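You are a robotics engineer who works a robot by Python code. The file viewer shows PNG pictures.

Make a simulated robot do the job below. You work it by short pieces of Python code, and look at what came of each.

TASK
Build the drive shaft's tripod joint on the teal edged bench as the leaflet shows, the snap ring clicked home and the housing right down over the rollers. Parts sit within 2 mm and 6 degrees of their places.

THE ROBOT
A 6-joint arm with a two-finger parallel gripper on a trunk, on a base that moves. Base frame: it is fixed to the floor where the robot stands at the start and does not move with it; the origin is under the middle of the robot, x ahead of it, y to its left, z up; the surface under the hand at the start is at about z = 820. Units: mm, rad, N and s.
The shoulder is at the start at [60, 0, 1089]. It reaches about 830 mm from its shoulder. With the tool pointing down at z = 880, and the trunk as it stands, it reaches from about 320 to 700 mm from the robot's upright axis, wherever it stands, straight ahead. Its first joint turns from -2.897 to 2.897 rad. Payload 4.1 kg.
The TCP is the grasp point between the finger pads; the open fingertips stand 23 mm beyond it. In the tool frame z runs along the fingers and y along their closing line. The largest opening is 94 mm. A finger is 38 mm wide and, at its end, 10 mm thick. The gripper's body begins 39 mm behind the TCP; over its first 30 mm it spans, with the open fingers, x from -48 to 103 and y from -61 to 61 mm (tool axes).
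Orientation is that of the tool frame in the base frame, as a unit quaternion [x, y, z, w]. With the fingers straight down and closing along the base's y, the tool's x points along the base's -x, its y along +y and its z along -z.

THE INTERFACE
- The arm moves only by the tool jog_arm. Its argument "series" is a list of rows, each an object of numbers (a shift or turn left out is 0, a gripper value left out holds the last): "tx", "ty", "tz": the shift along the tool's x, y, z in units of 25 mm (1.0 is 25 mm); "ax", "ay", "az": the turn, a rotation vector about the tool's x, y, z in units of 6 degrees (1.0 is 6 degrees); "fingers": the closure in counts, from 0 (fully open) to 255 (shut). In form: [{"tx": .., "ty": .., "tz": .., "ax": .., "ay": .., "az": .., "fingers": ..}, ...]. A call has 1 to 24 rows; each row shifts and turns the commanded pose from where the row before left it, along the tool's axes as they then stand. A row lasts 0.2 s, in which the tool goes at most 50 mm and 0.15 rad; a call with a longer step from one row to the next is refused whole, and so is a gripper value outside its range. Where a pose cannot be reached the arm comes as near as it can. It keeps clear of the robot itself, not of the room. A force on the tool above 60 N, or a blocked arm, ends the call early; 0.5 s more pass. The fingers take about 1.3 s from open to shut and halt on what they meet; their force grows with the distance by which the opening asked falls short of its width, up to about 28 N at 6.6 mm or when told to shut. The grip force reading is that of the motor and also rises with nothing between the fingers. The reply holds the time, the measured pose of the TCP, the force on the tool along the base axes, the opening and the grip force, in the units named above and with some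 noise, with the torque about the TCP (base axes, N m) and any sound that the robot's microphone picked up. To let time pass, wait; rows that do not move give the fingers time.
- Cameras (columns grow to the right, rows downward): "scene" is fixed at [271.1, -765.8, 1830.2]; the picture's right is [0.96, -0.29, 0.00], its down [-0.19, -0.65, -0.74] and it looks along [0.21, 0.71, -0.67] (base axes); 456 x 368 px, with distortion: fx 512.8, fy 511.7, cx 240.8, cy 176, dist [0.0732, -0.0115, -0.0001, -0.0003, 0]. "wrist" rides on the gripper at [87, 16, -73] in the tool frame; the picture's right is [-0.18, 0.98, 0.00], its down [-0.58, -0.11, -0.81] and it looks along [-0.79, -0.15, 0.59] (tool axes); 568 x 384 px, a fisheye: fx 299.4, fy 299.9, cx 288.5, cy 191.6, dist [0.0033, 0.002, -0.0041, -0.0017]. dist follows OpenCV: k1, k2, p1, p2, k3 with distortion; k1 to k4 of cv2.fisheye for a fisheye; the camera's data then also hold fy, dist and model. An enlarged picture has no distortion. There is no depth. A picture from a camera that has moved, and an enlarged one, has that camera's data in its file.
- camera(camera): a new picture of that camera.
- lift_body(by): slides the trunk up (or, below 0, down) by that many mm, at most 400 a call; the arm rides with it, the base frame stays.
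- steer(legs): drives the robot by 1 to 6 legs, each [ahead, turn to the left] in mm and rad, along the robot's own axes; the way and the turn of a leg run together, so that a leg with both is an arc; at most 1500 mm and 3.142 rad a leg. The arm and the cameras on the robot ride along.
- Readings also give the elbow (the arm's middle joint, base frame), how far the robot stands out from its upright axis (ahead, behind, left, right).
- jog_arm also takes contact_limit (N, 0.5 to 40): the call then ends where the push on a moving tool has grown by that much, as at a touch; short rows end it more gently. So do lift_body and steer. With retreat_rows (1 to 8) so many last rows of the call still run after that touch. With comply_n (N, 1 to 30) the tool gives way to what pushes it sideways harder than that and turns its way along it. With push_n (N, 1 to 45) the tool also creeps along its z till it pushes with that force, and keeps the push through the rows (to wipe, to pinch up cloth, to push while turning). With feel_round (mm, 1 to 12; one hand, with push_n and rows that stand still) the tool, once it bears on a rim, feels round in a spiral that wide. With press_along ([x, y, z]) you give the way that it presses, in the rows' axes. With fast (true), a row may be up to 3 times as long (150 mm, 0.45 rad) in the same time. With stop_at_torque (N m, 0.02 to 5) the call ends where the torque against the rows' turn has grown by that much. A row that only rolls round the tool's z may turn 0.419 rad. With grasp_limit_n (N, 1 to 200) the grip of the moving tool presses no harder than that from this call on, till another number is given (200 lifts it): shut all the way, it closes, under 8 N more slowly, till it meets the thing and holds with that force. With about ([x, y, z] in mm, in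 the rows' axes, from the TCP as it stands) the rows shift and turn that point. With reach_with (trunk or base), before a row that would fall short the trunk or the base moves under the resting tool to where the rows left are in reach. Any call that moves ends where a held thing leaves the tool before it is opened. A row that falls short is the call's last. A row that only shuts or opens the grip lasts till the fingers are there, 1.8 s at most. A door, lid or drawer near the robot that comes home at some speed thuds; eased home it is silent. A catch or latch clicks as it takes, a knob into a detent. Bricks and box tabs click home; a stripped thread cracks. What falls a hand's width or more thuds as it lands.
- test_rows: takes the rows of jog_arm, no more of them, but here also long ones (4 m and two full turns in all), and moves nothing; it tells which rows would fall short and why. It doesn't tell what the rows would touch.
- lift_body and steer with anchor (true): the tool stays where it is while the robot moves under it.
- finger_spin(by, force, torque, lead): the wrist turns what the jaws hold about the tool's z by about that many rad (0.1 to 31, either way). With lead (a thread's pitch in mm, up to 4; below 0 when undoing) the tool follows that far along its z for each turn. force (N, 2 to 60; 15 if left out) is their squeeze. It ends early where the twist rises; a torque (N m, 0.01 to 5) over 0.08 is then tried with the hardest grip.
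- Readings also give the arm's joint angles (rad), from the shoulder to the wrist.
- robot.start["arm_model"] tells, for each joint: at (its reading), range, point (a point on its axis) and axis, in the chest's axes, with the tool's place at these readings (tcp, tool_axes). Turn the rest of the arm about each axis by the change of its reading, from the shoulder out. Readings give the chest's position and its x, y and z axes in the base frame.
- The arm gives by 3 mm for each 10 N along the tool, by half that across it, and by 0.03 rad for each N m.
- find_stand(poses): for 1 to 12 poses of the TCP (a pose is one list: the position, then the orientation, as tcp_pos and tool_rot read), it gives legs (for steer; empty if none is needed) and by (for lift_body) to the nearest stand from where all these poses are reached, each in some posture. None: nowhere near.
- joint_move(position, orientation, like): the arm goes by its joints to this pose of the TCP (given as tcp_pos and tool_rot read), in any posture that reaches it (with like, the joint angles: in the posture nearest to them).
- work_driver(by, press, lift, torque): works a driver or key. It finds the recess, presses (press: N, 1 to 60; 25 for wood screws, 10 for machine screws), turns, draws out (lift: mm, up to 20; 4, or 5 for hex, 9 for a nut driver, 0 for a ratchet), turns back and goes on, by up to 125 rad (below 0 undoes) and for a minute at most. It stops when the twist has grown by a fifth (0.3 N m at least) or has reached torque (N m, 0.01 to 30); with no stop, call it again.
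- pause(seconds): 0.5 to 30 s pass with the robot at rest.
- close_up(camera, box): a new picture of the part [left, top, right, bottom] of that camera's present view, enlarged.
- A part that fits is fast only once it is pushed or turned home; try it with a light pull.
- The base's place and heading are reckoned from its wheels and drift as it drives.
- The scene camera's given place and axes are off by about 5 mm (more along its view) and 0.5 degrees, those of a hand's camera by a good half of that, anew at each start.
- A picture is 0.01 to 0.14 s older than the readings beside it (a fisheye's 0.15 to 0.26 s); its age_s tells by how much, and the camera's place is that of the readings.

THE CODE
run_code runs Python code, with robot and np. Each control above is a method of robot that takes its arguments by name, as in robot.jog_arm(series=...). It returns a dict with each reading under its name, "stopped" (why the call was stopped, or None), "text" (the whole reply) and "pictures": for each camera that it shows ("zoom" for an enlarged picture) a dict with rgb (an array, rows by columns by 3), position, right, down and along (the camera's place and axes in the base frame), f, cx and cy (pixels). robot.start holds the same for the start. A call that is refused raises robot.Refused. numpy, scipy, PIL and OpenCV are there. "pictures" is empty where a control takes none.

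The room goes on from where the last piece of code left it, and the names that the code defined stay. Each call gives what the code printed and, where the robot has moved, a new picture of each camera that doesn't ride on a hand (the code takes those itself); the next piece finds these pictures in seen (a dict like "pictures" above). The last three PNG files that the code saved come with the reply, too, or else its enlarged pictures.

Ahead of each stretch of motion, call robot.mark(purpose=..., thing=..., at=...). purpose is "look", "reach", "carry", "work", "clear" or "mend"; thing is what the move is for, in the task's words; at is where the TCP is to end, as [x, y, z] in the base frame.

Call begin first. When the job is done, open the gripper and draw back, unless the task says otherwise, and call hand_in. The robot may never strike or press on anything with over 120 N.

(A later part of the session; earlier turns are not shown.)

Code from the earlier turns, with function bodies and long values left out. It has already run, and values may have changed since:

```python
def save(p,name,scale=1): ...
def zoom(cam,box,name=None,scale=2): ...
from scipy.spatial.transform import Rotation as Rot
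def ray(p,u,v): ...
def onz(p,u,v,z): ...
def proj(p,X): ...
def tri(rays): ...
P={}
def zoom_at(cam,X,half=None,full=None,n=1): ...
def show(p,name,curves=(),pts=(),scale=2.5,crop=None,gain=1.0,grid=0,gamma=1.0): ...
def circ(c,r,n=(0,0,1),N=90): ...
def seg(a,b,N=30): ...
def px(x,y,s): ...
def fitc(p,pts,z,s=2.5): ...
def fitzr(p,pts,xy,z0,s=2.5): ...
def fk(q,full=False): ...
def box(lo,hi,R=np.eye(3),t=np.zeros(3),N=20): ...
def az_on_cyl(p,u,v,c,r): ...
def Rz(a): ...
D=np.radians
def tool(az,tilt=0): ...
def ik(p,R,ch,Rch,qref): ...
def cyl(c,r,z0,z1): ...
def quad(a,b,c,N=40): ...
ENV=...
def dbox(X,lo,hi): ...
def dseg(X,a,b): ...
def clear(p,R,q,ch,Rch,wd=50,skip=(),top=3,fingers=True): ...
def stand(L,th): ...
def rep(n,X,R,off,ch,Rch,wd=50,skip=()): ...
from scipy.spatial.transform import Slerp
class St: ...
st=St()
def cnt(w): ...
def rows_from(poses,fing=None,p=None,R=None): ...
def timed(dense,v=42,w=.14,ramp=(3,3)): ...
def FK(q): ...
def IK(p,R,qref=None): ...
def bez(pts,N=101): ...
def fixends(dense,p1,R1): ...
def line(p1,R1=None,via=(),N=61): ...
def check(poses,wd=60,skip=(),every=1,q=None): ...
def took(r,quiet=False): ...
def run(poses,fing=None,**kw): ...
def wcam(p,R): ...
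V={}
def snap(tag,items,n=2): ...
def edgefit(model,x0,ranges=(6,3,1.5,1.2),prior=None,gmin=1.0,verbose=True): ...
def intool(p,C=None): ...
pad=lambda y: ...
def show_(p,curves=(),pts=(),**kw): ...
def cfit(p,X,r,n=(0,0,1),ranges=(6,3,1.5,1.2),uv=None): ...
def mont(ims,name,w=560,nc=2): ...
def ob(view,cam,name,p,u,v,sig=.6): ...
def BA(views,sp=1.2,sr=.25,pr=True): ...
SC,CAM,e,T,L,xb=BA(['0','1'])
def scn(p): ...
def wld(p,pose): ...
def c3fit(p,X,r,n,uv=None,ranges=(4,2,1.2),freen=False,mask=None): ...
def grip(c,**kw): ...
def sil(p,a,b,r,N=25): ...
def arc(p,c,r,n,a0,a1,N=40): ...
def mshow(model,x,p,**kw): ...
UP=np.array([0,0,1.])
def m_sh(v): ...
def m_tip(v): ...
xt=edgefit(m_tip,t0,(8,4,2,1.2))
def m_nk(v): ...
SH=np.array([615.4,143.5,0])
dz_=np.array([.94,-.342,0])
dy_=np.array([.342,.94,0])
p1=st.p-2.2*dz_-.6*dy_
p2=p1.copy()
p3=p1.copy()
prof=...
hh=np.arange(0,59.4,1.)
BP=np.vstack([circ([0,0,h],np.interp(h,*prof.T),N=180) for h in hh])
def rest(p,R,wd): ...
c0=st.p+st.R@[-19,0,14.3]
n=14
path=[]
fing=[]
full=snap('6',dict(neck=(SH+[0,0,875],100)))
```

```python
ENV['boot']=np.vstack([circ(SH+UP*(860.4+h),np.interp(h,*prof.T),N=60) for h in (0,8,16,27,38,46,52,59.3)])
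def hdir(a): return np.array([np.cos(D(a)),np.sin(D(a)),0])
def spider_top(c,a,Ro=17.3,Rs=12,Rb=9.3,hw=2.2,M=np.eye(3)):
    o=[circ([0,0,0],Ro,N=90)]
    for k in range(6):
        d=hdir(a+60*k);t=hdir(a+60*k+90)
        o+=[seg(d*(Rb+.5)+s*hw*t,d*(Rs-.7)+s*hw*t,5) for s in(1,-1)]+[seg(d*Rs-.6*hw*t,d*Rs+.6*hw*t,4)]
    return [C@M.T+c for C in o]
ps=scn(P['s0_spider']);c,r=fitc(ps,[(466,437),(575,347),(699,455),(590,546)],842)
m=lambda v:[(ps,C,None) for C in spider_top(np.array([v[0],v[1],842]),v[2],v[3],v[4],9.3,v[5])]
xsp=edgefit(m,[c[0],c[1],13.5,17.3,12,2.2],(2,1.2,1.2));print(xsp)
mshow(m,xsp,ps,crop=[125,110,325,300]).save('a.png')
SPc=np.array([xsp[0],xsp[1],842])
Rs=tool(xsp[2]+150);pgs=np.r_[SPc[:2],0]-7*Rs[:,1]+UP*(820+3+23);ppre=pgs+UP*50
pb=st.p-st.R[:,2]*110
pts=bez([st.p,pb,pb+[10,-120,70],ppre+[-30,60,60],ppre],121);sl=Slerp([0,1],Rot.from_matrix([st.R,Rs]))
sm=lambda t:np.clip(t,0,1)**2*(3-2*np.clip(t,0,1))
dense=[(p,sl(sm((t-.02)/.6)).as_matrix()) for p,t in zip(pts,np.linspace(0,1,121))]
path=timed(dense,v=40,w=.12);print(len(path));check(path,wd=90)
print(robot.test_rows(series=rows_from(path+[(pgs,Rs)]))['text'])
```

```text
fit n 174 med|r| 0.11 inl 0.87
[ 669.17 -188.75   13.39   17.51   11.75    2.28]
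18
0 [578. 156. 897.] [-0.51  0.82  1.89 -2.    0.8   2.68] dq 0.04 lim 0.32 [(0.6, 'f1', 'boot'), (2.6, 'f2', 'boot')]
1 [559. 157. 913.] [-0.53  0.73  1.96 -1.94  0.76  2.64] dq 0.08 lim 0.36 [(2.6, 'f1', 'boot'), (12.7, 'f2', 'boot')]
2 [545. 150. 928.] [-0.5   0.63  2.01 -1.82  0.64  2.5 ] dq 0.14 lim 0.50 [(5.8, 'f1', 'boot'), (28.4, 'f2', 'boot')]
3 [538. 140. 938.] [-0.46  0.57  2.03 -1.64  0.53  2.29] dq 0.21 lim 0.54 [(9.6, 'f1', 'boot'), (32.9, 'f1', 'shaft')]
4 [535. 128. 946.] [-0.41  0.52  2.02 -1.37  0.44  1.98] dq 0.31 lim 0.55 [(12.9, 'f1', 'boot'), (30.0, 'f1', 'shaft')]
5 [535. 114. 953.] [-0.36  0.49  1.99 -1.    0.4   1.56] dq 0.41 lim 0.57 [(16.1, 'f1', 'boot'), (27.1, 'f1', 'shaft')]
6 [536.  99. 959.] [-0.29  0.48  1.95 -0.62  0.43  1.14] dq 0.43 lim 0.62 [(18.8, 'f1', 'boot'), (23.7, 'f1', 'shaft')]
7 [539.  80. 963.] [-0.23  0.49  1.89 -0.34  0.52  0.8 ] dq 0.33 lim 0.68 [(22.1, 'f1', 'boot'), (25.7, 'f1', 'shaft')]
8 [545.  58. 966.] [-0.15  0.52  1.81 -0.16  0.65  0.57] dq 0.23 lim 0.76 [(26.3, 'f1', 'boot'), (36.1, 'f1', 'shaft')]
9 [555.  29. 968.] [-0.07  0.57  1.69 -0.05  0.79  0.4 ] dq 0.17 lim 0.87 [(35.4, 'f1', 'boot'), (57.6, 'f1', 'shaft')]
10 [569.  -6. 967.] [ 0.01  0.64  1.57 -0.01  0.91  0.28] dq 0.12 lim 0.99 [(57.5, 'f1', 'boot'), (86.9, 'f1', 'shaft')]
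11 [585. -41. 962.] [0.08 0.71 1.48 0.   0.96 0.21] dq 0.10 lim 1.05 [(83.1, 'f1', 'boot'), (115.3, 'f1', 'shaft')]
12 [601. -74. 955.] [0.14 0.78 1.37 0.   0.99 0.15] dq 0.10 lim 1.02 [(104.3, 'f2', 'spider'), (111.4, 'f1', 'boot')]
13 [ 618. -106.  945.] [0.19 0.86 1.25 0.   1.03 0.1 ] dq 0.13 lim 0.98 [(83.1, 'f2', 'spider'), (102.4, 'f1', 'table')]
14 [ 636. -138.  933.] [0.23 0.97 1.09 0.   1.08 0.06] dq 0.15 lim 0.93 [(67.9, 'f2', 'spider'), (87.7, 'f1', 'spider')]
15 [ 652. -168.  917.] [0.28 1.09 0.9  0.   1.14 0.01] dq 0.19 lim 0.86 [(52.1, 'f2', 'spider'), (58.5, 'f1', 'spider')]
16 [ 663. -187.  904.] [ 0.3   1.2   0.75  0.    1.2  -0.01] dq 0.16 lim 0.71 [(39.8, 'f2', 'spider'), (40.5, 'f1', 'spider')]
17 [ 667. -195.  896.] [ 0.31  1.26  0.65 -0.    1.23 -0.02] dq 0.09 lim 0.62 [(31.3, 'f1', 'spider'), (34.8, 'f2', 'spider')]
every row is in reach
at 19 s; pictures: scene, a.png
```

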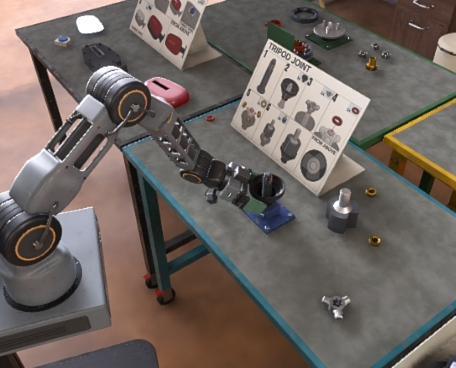

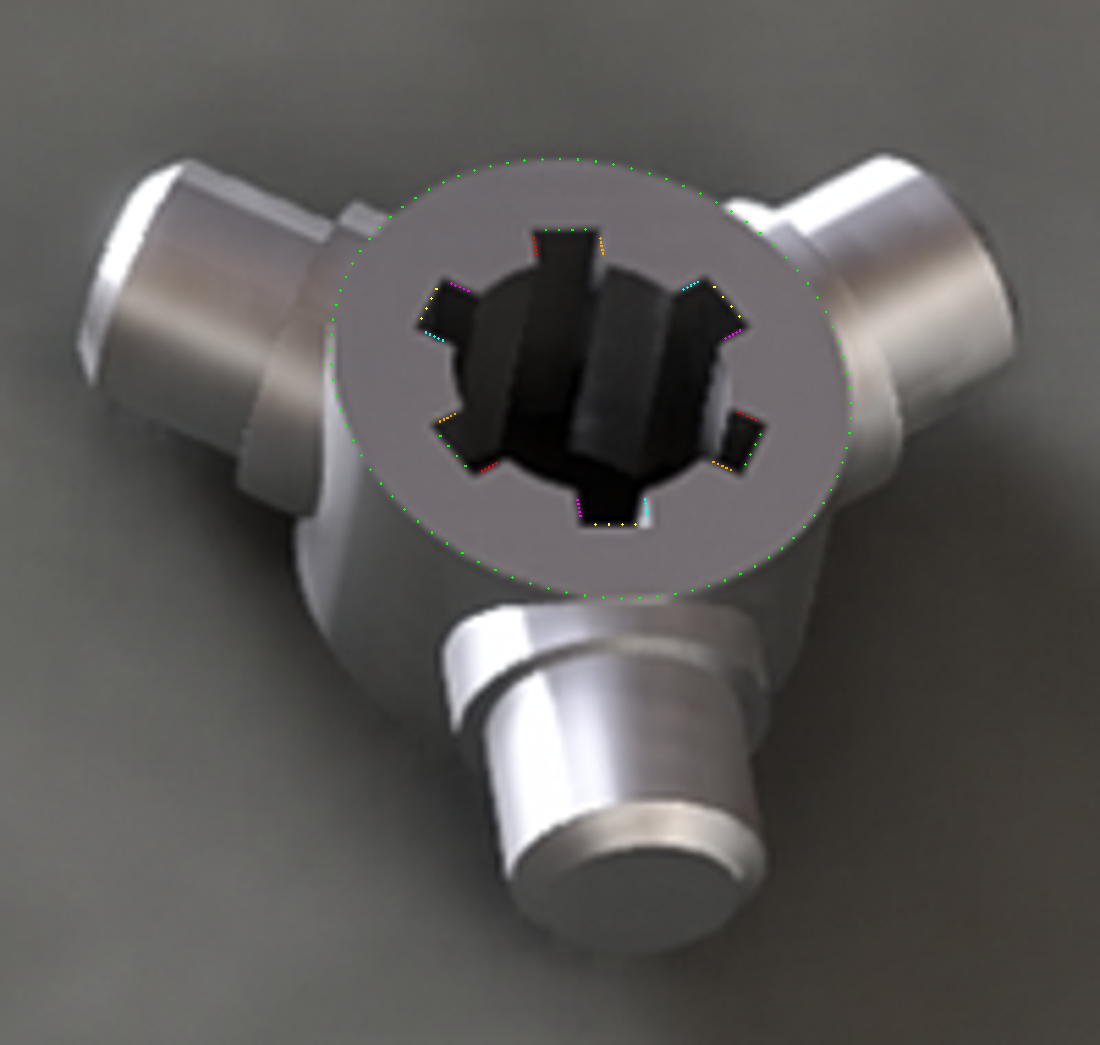

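```python
pts=bez([st.p,st.p-dz_*70+UP*5,st.p-dz_*130+UP*50,st.p-dz_*100+[0,-130,120],ppre+[-30,60,50],ppre],121)
dense=[(p,sl(sm((t-.05)/.6)).as_matrix()) for p,t in zip(pts,np.linspace(0,1,121))]
path=timed(dense,v=38,w=.11,ramp=(4,3));print(len(path));check(path[:10],wd=93)
fing=[0]*10+[cnt(72)]*(len(path)-10)
robot.mark(purpose='reach',thing='spider',at=pgs.tolist())
assert min(clear(p,R,IK(p,R),st.ch,st.Rch,93)[0][0] for p,R in path[1:])>3
r=run(path,fing)
full=snap('7',dict(sp=(SPc-UP*8,85)))
P['s7']=zoom_at('scene',SPc+UP*20,n=2);P['s7_sh']=zoom_at('scene',SH+UP*920,n=4)
show(full,'a.png',scale=2);show(wld(P['w7_sp'],(st.mp,st.mR)),'b.png',spider_top(SPc,xsp[2]),scale=2);show(scn(P['s7_sh']),'c.png',[circ(SH+UP*919.7,46.5)],gamma=.8)
```

```text
20
0 [579. 156. 892.] [-0.51  0.84  1.88 -2.01  0.81  2.69] dq 0.03 lim 0.31 [(4.9, 'f1', 'boot'), (5.7, 'f2', 'boot')]
1 [562. 162. 895.] [-0.54  0.8   1.93 -1.99  0.82  2.7 ] dq 0.05 lim 0.30 [(8.9, 'f1', 'boot'), (10.6, 'f2', 'boot')]
2 [542. 166. 903.] [-0.56  0.73  1.99 -1.91  0.75  2.65] dq 0.08 lim 0.35 [(16.8, 'f1', 'boot'), (22.8, 'f2', 'boot')]
3 [528. 164. 912.] [-0.55  0.66  2.02 -1.79  0.64  2.52] dq 0.13 lim 0.48 [(23.4, 'f1', 'boot'), (34.9, 'f2', 'boot')]
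4 [520. 159. 920.] [-0.52  0.6   2.04 -1.62  0.54  2.33] dq 0.19 lim 0.53 [(25.9, 'f1', 'boot'), (44.3, 'f2', 'boot')]
5 [515. 152. 927.] [-0.48  0.55  2.04 -1.38  0.45  2.06] dq 0.27 lim 0.53 [(25.8, 'f1', 'boot'), (52.3, 'f2', 'boot')]
6 [512. 142. 934.] [-0.43  0.51  2.02 -1.05  0.41  1.69] dq 0.37 lim 0.54 [(24.3, 'f1', 'boot'), (58.4, 'f1', 'shaft')]
7 [512. 129. 940.] [-0.38  0.49  1.99 -0.69  0.42  1.29] dq 0.40 lim 0.57 [(22.1, 'f1', 'boot'), (55.3, 'f1', 'shaft')]
8 [513. 113. 946.] [-0.31  0.49  1.95 -0.39  0.49  0.94] dq 0.35 lim 0.62 [(19.2, 'f1', 'boot'), (50.6, 'f1', 'shaft')]
9 [518.  92. 952.] [-0.24  0.5   1.89 -0.18  0.6   0.68] dq 0.26 lim 0.68 [(17.1, 'f1', 'boot'), (45.2, 'f1', 'shaft')]
t 24.0 tcp [ 667.6 -196.3  896.3] meas-cmd [ 0.43 -0.84  0.3 ] rot(deg) [ 0.23 -0.03  0.05] F [0.6, -0.2, 0.1] M [0.01, -0.01, 0.02] w 72.0 g 0.0 stopped None
   >> joints allow a turn about the tool's z of: [2.967, -2.967]
at 24 s; pictures: scene, a.png, b.png, c.png
```

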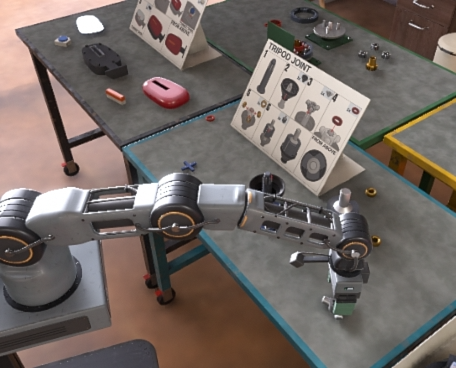

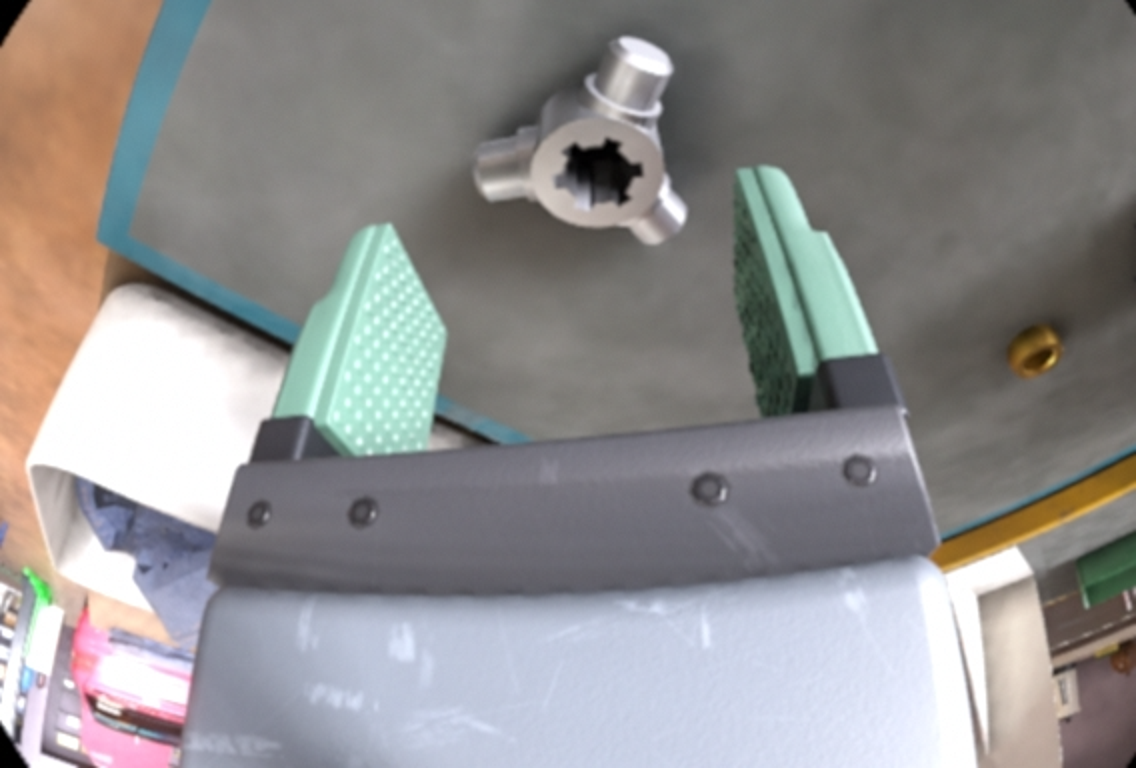

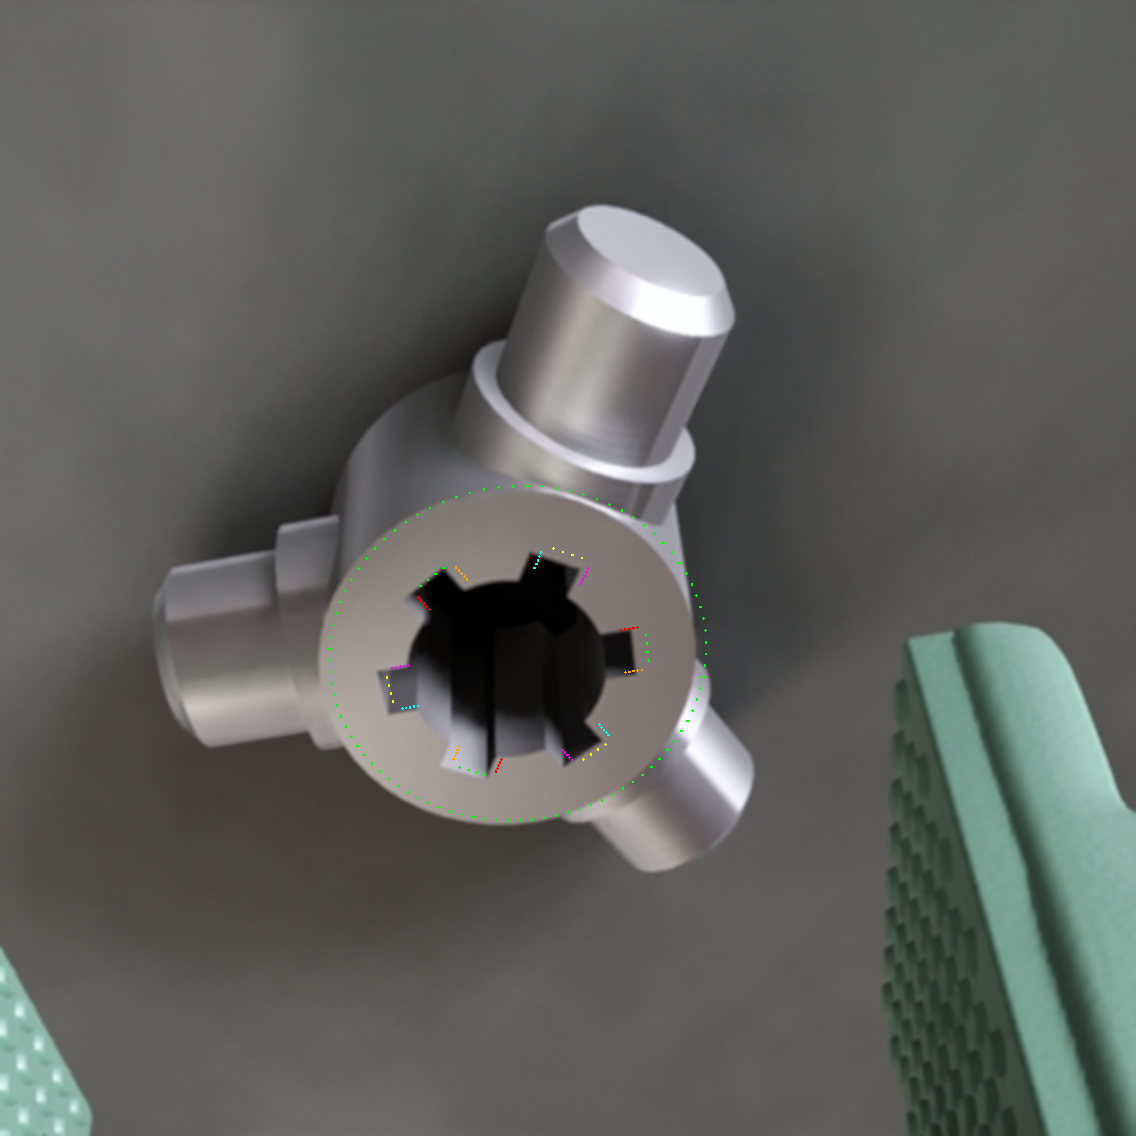

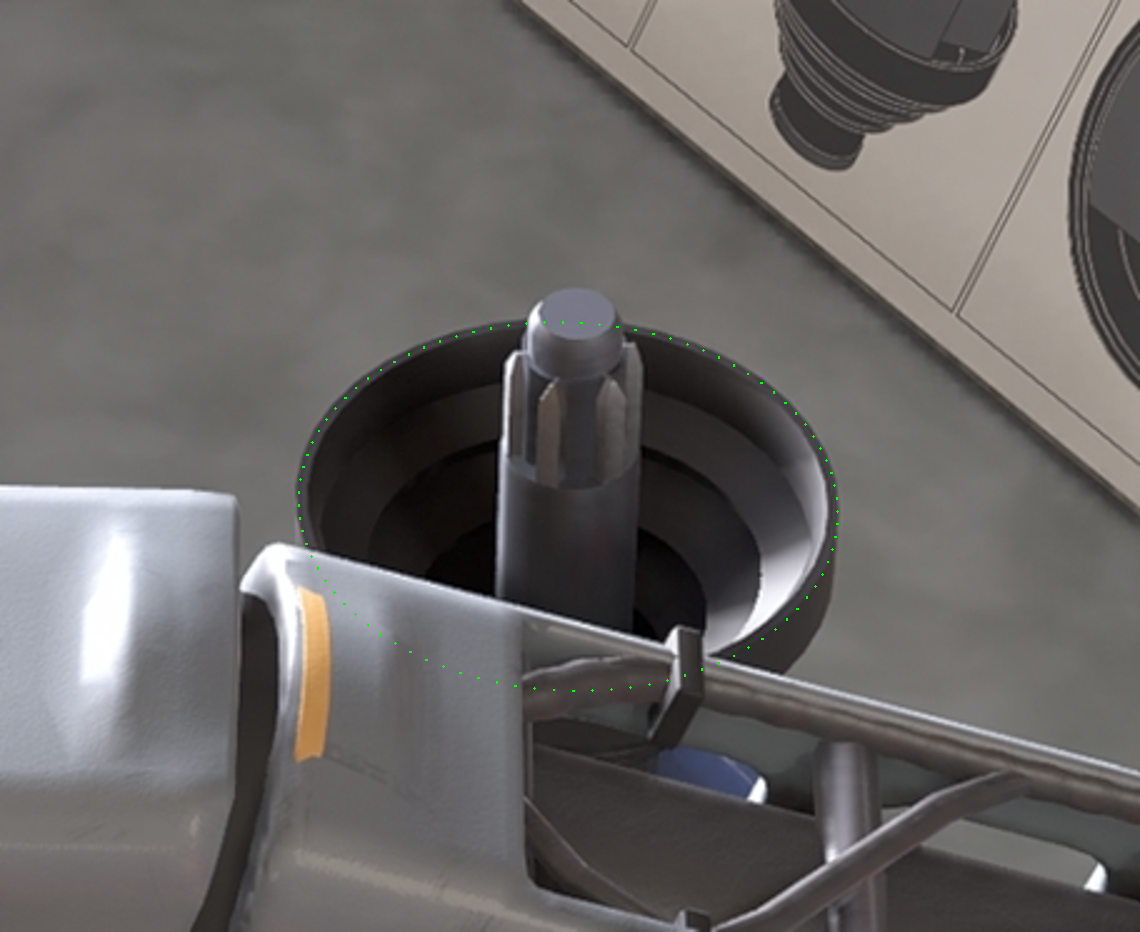

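```python
pw=wld(P['w7_sp'],(st.p,st.R))
m=lambda v:[(pw,C,None) for C in spider_top(v[:3],v[3],17.45,v[4],9.3,v[5])]
x7=edgefit(m,[*SPc,13.4,11.8,2.28],(4,2,1.2));print(x7)
def trun(p,c,a,v,k):
    h,r,r0,r1,rc,rf,tl=v;d=hdir(a)*np.cos(D(tl))+UP*np.sin(D(tl));o=c-UP*h;out=[]
    out+=sil(p,o+d*(r0+(4 if k=='far' else 1.5)),o+d*(r1-2.2),r,15)
    if k=='near': out+=[circ(o+d*r1,rf,d,40),arc(p,o+d*r0,rc,d,-100,100),arc(p,o+d*r0,r,d,-80,80)]
    if k=='side': out+=[arc(p,o+d*r0,rc,d,-80,80)]
    return [(p,C,None) for C in out]
ps=scn(P['s0_spider'])
m=lambda v:trun(pw,x7[:3],x7[3]+120,v,'near')+trun(pw,x7[:3],x7[3]+240,v,'side')+trun(pw,x7[:3],x7[3],v,'far')+trun(ps,SPc,xsp[2]+240,v,'near')+trun(ps,SPc,xsp[2]+120,v,'side')
xtr=edgefit(m,[11,8,21,34.2,10,6.5,0],(4,2,1.2));print('h,r,r0,r1,rc,rf,tilt',xtr)
mb=lambda v:[(pw,arc(pw,x7[:3]-UP*v[0],17.45,UP,25,75),None),(ps,arc(ps,SPc-UP*v[0],17.45,UP,-85,-30),None)]
print('height',edgefit(mb,[21.5],(3,1.2)))
ims=[mshow(m,xtr,pw,crop=[60,80,420,450]),mshow(m,xtr,ps,crop=[125,110,325,300])]
def teeth(p,c,up,ex,ey,a,hw,ks,r=11.3):
    o=[]
    for k in ks:
        d=ex*np.cos(D(a+k))+ey*np.sin(D(a+k));t=np.cross(up,d)
        o+=[(p,seg(c+d*r+s*hw*t+up*1,c+d*r+s*hw*t+up*14,14),None) for s in(1,-1)]
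    return o
R4=V['4']['mR'];p4=intool(P['w4_tip']);c4=CAM[0]+(xt-CAM[0])*1.025-R4[2]*29.4
pw0=wld(P['w0_shafttop'],T['0']);s7=scn(P['s7_sh']);ex,ey=np.eye(3)[:2]
for nm,mm,p,cr in [('s7',lambda v:teeth(s7,SH+UP*934,UP,ex,ey,v[0],v[1],(180,240)),s7,[180,105,280,205]),('w0',lambda v:teeth(pw0,SH+UP*934,UP,ex,ey,v[0],v[1],(120,)),pw0,[180,220,390,430]),('w4',lambda v:teeth(p4,c4,R4[2],R4[0],R4[1],v[0],v[1],(120,60)),p4,[0,0,568,568])]:
    v=edgefit(mm,[50.5,2],(3,1.5,1));print(nm,v);ims.append(mshow(mm,v,p,crop=cr,gamma=.8))
mont(ims,'a.png',520,3)
```

```text
fit n 173 med|r| 0.11 inl 0.91
[ 669.04 -189.42  840.99   13.5    11.72    2.29]
   fit n 465 med|r| 0.20 inl 0.85
h,r,r0,r1,rc,rf,tilt [10.66  8.55 20.15 33.5   8.64  6.56 -0.63]
   fit n 80 med|r| 0.10 inl 1.00
height [22.01]
   fit n 56 med|r| 0.21 inl 0.96
s7 [49.44  2.03]
   fit n 28 med|r| 0.05 inl 0.96
w0 [50.31  1.93]
   fit n 56 med|r| 0.40 inl 0.68
w4 [49.92  2.08]
at 24 s; pictures: a.png
```

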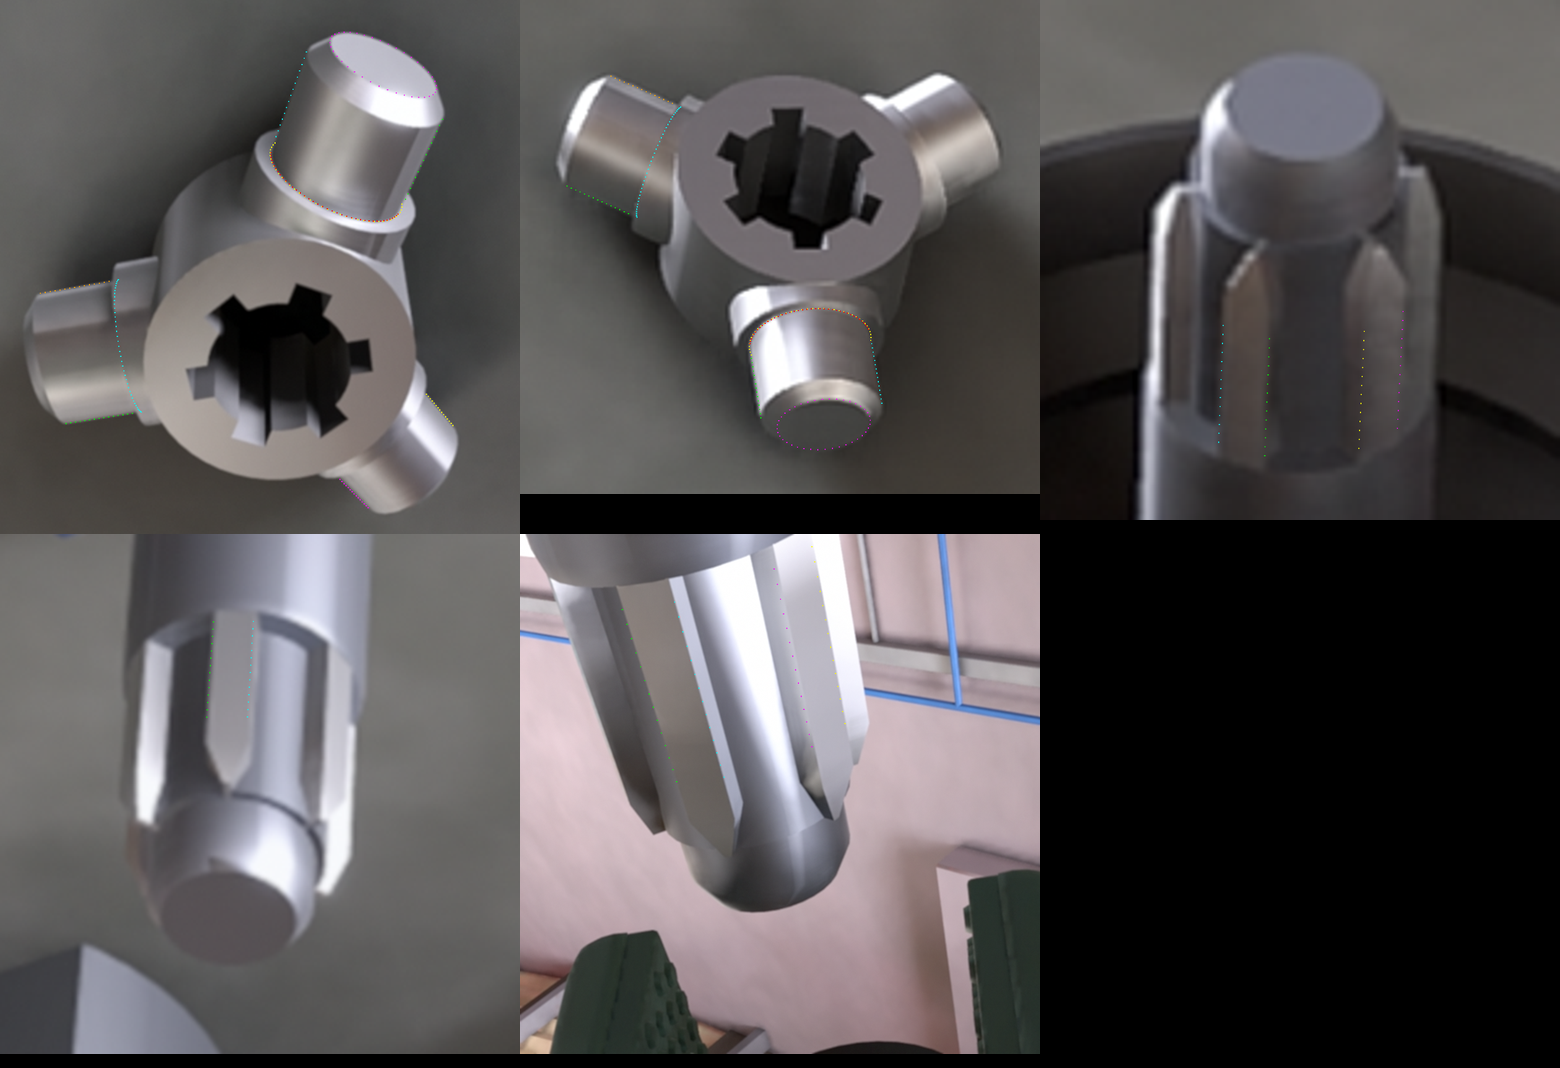

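```python
Rs=tool(x7[3]+150);pgs=np.r_[x7[:2],0]-6.35*Rs[:,1]+UP*(819.5+3+23)
robot.mark(purpose='reach',thing='spider',at=pgs.tolist())
r=run(timed(line(pgs,Rs),v=18,ramp=(2,3)),cnt(64))
r=grip(255)
full=snap('8',dict(sp=(SPc-UP*3,80)))
pw=intool(P['w8_sp']);Mt=np.diag([-1.,1,-1])
def fit_spider_tool(pw,x0):
    m=lambda v:[(pw,C,None) for C in spider_top(v[:3],v[3],17.45,11.72,9.3,2.29,Rot.from_rotvec(D([v[4],v[5],0])).as_matrix())]
    x=edgefit(m,x0,(5,2.5,1.2),prior=lambda v:v[4:]*.3);return x,mshow(m,x,pw,scale=2)
x8,im=fit_spider_tool(pw,[0,6.35,4,30,0,0]);print(x8);im.save('a.png')
```

```text
t 25.3 tcp [ 667.7 -197.5  846.4] meas-cmd [ 0.46 -2.    0.9 ] rot(deg) [ 0.13  0.1  -0.05] F [0.3, -0.3, 0.6] M [-0.02, 0.03, -0.02] w 64.0 g 0.0 stopped None
   >> joints allow a turn about the tool's z of: [2.967, -2.967]
t 26.6 tcp [ 667.8 -197.4  846.7] meas-cmd [ 0.56 -1.9   1.2 ] rot(deg) [ 0.13  0.1  -0.05] F [-0.6, 0.0, 0.2] M [-0.01, -0.01, 0.0] w 53.9 g 27.6 stopped None
   >> mean force: [-0.42, -0.16, -0.07]
   >> joints allow a turn about the tool's z of: [2.967, -2.967]
   fit n 175 med|r| 0.13 inl 0.91
[ 0.5   6.48  3.82 30.03  0.19  0.14]
at 27 s; pictures: scene, a.png
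```

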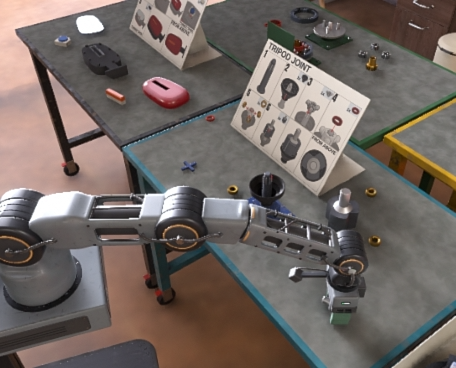

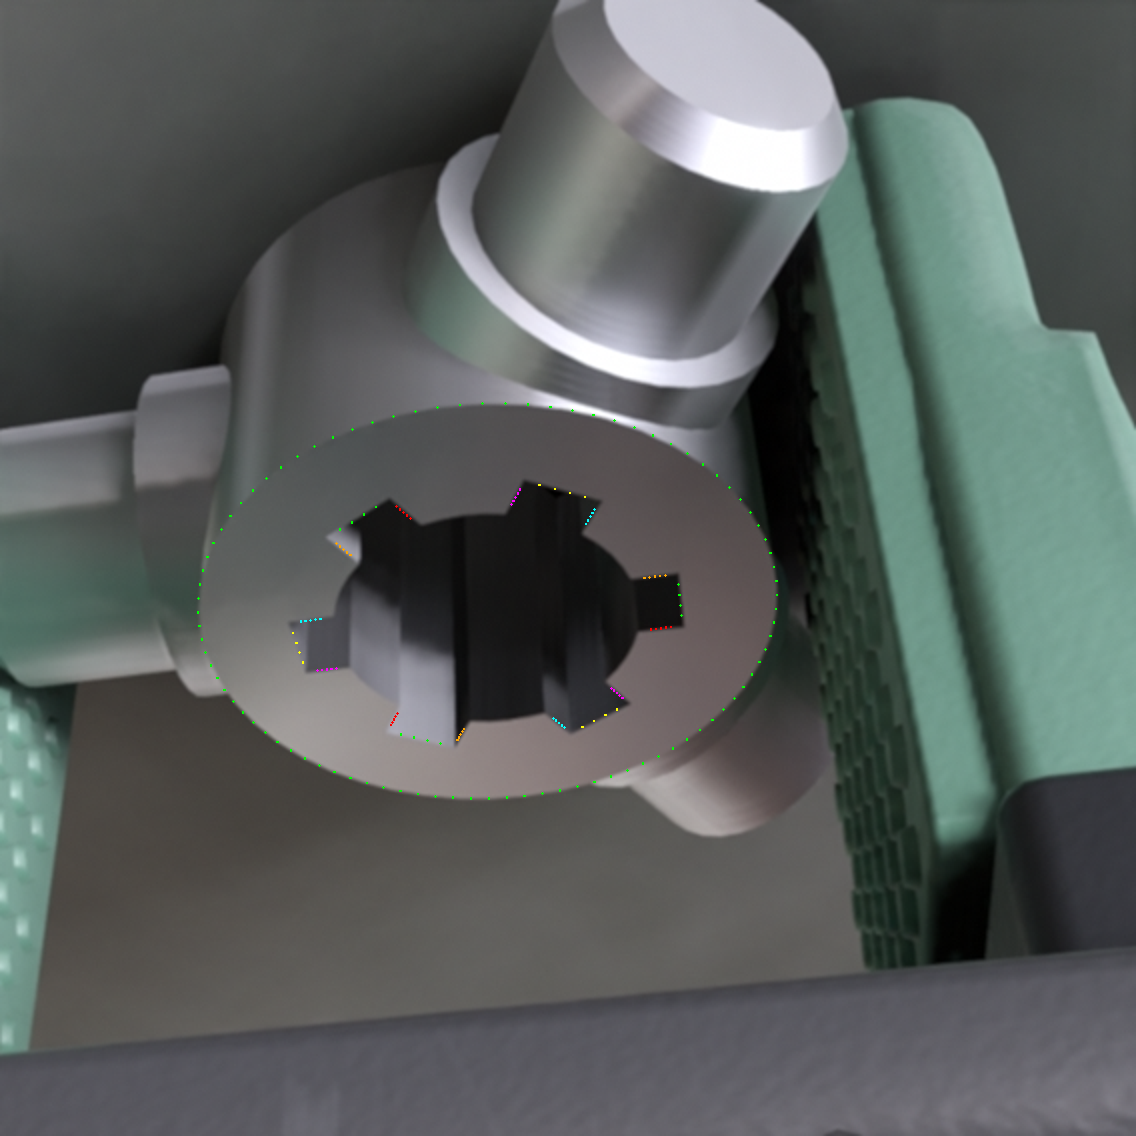

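```python
Rp=tool(140);sb=np.array([.5,6.48,25.8]);pp=SH+UP*(963.4+22)-Rp@sb
dense=line(pp,Rp,via=[st.p+[-15,5,150],pp+[0,-60,45]])
path=timed(dense,v=40,ramp=(3,4));check(path,wd=54,skip=['spider'],every=2)
robot.mark(purpose='carry',thing='spider',at=(SH+UP*934-Rp@sb).tolist())
r=run(path);ENV.pop('spider')
full=snap('9',dict(sp=(st.p+st.R@[0,6,15],80),sh=(SH+UP*950,70)))
P['s9']=zoom_at('scene',SH+UP*975,n=3)
x9,im=fit_spider_tool(intool(P['w9_sp']),x8);print(x9)
show(full,'a.png',scale=2);show(wld(P['w9_sh'],(st.p,st.R)),'b.png',[circ(SH+UP*963.4,6.4),circ(SH+UP*934,11.94)],scale=2,gamma=.7)
show(scn(P['s9']),'c.png',[circ(SH+UP*963.4,6.4),box([-19,-37,-23],[19,-27,23],st.R,st.p)])
```

```text
0 [ 666. -194.  858.] [ 0.31  1.32  0.64  0.    1.18 -0.01] dq 0.05 lim 0.61 [(14.7, 'f1', 'table'), (14.7, 'f2', 'table')]
2 [ 658. -173.  914.] [0.28 1.13 0.84 0.   1.17 0.08] dq 0.12 lim 0.81 [(70.8, 'f1', 'table'), (70.8, 'f2', 'table')]
4 [ 646. -121.  965.] [ 0.2   0.95  1.03 -0.    1.16  0.22] dq 0.09 lim 0.84 [(121.5, 'f1', 'table'), (121.5, 'f2', 'table')]
6 [635. -57. 999.] [ 0.1   0.82  1.15 -0.    1.17  0.39] dq 0.09 lim 0.84 [(124.2, 'f1', 'boot'), (140.3, 'f1', 'house')]
8 [ 624.   13. 1019.] [-0.02  0.75  1.21 -0.    1.18  0.57] dq 0.09 lim 0.83 [(82.7, 'f1', 'shaft'), (86.8, 'f1', 'boot')]
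10 [ 615.   86. 1025.] [-0.15  0.74  1.22 -0.    1.18  0.77] dq 0.10 lim 0.82 [(39.7, 'f1', 'shaft'), (74.7, 'f2', 'shaft')]
12 [ 612.  130. 1016.] [-0.23  0.76  1.2  -0.    1.17  0.91] dq 0.06 lim 0.83 [(30.0, 'f1', 'shaft'), (40.6, 'f2', 'shaft')]
13 [ 612.  138. 1011.] [-0.25  0.78  1.2   0.    1.17  0.94] dq 0.03 lim 0.84 [(26.7, 'f1', 'shaft'), (33.0, 'f2', 'shaft')]
t 29.9 tcp [ 611.7  135.3 1009.4] meas-cmd [ 0.08 -2.91 -1.8 ] rot(deg) [ 0.03 -0.25 -0.13] F [-0.7, -0.2, -3.3] M [-0.01, -0.01, 0.02] w 53.6 g 27.5 stopped None
   >> joints allow a turn about the tool's z of: [1.92, -3.84]
   fit n 175 med|r| 0.10 inl 0.99
[ 0.44  6.47  3.87 30.04  0.09  0.07]
at 30 s; pictures: scene, a.png, b.png, c.png
```

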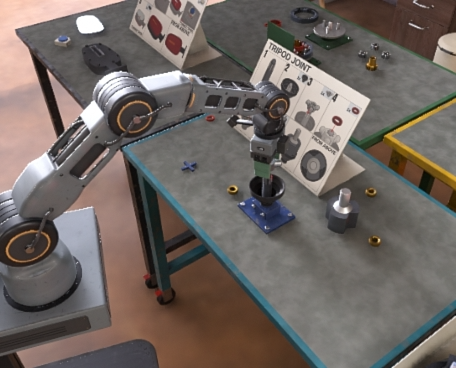

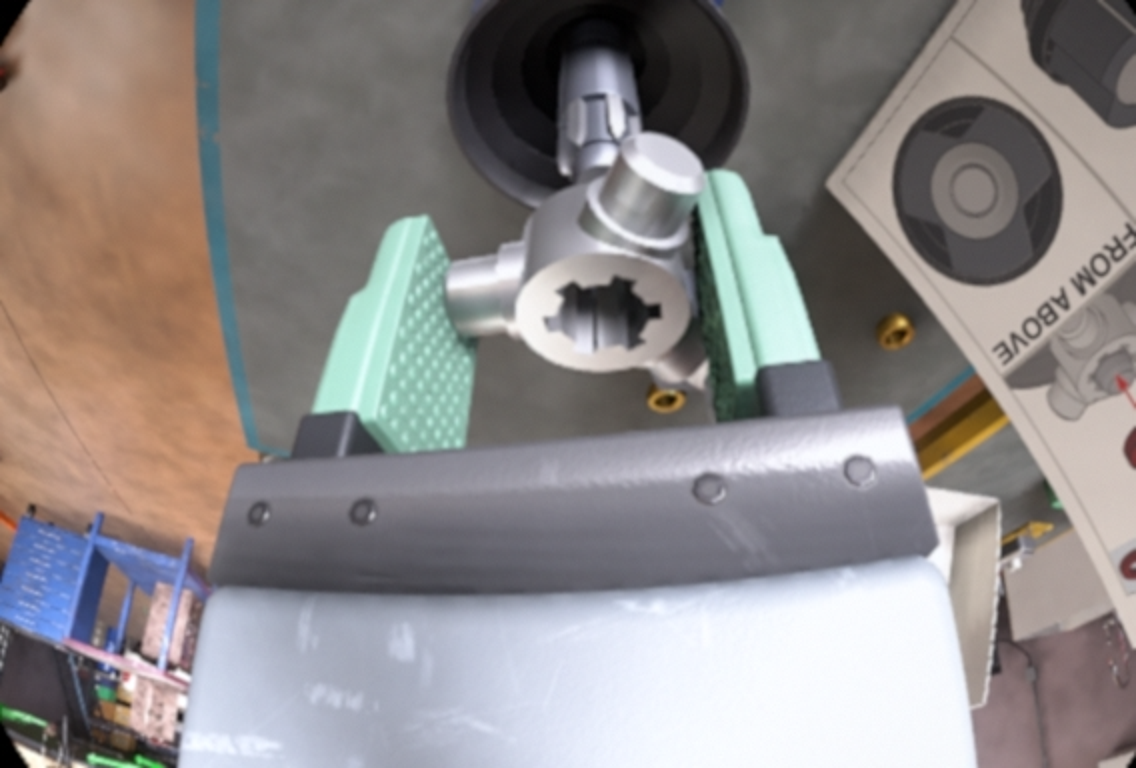

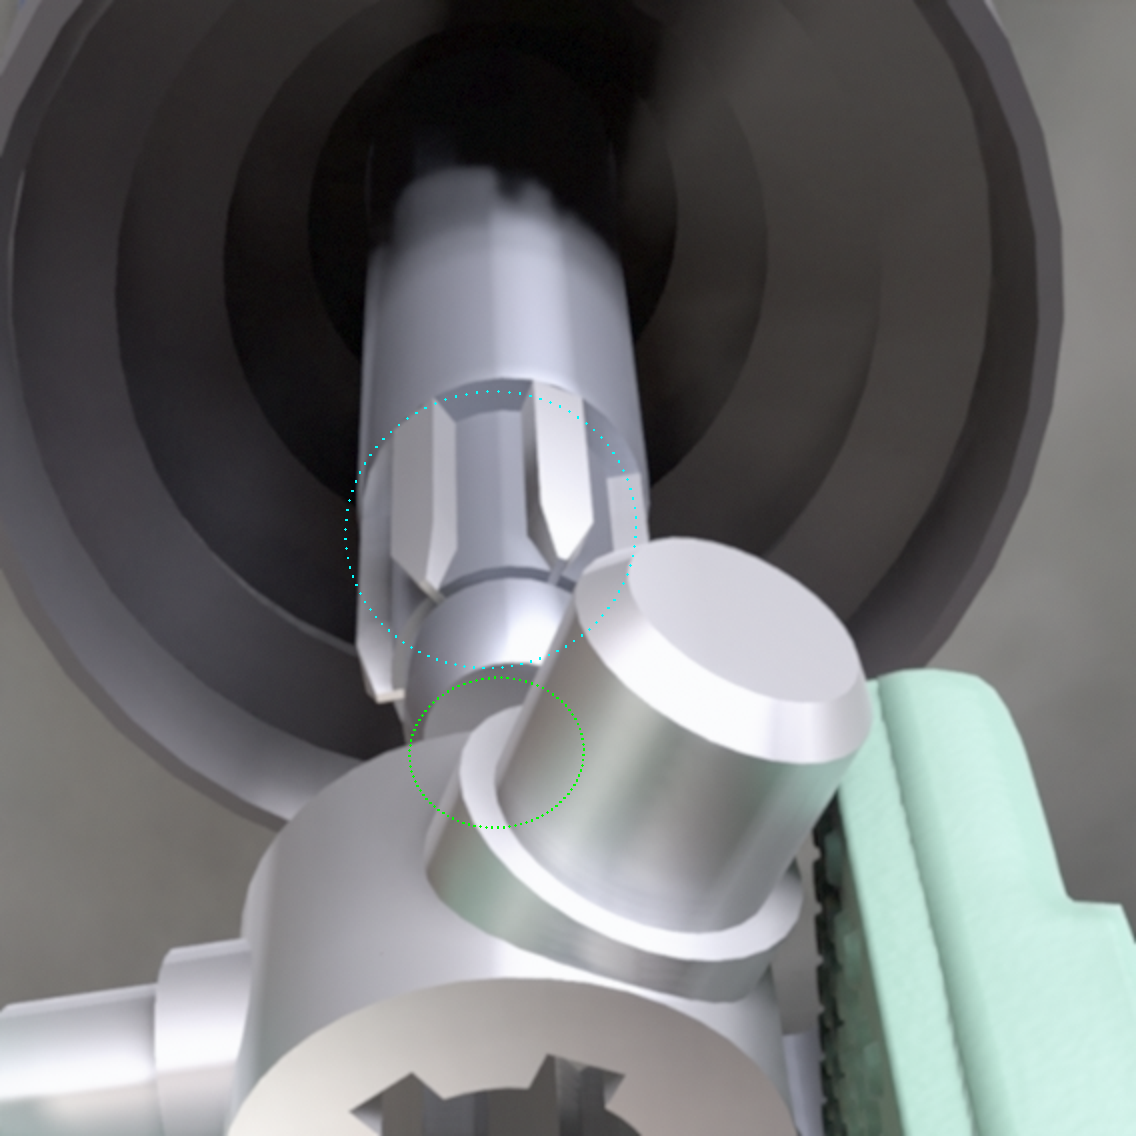

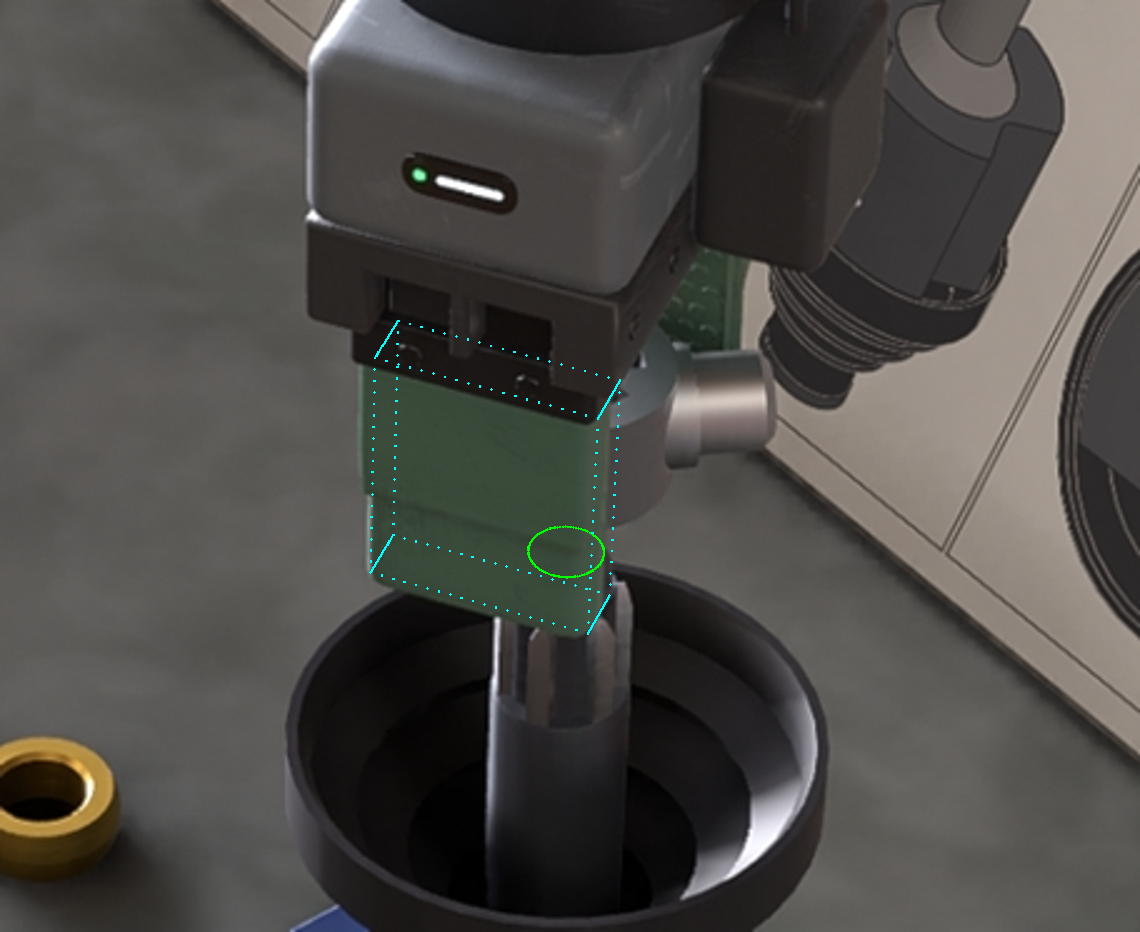

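```python
def totool(C,p,R): return (C-p)@R
pw=intool(P['w9_sh']);pww=wld(P['w9_sh'],(st.p,st.R));s9=scn(P['s9'])
WC=sil(pww,SH+UP*905,SH+UP*932,11.94)+[arc(pww,SH+UP*934,11.94,UP,-60,60),arc(pww,SH+UP*963.4,6.42,UP,-15,70,20)]+[C for _,C,_ in teeth(pww,SH+UP*934,UP,ex,ey,50,2.0,(60,120))]
def m9(v):
    p=st.p+v[:3];R=st.R;c=p+R@x9[:3];d=hdir(350);o=c-UP*11
    return [(pw,totool(C,p,R),None) for C in WC]+[(s9,C,None) for C in sil(s9,o+d*22,o+d*31,8.5,15)+[arc(s9,c-UP*22,17.45,UP,30,75,15),arc(s9,c,17.45,UP,35,80,15),arc(s9,o+d*31.5,8.5,d,-60,60,20),arc(s9,o+d*20.15,10.2,d,-70,70,20)]]
v9=edgefit(m9,[0,-1.3,0],(4,2,1.2));print(v9)
mont([mshow(m9,v9,pw,crop=[130,130,400,400]),mshow(m9,v9,s9,crop=[200,100,340,240])],'a.png',640)
```

```text
fit n 256 med|r| 0.48 inl 0.51
[ 0.1  -1.75 -0.65]
at 30 s; pictures: a.png
```

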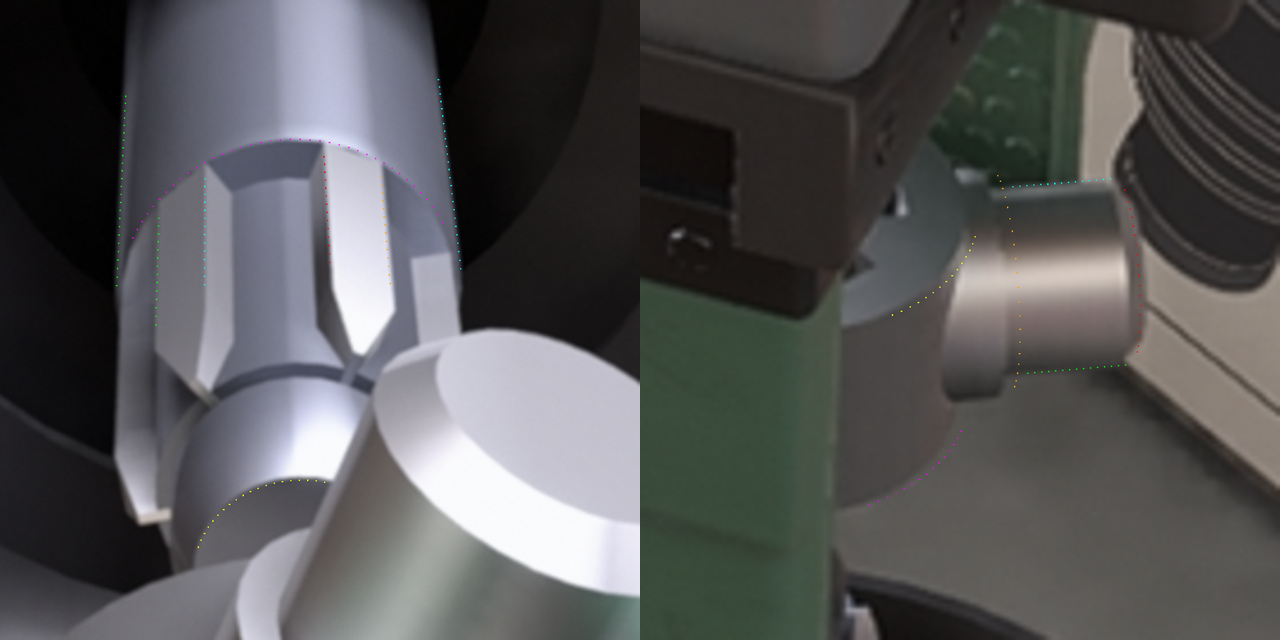

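```python
p1=st.p+[.3,1.5,0];zs=[1004,996,990,986,982,978,974,970,966,963,961,959.5,958.8]
path=[(np.r_[p1[:2],z],st.R) for z in zs]
r=run(path,contact_limit=10)
full=snap('10',dict(sp=(st.p+st.R@[0,6,10],85)))
P['s10']=zoom_at('scene',SH+UP*940,n=2)
x10,im=fit_spider_tool(intool(P['w10_sp']),x9);print(x10);im.save('a.png')
show(scn(P['s10']),'b.png',[circ(SH+UP*956,17.45),circ(SH+UP*934,17.45)])
```

```text
t 32.2 tcp [611.8 137.5 980.8] meas-cmd [-0.12 -2.21 22.  ] rot(deg) [-0.08 -0.22  0.01] F [0.8, -0.5, 1.1] M [0.0, 0.0, 0.0] w 53.6 g 27.6 stopped stopped in row 8: the force on the tool changed by as much as was asked; the commanded pose now lies on the row's line, as far along as the tool got
   >> joints allow a turn about the tool's z of: [1.92, -3.84]
   >> stopped in row 8: the force on the tool changed by as much as was asked; the commanded pose now lies on the row's line, as far along as the tool got
   fit n 175 med|r| 0.08 inl 0.96
[ 0.44  6.48  3.82 30.01  0.12  0.09]
at 32 s; pictures: scene, a.png, b.png
```

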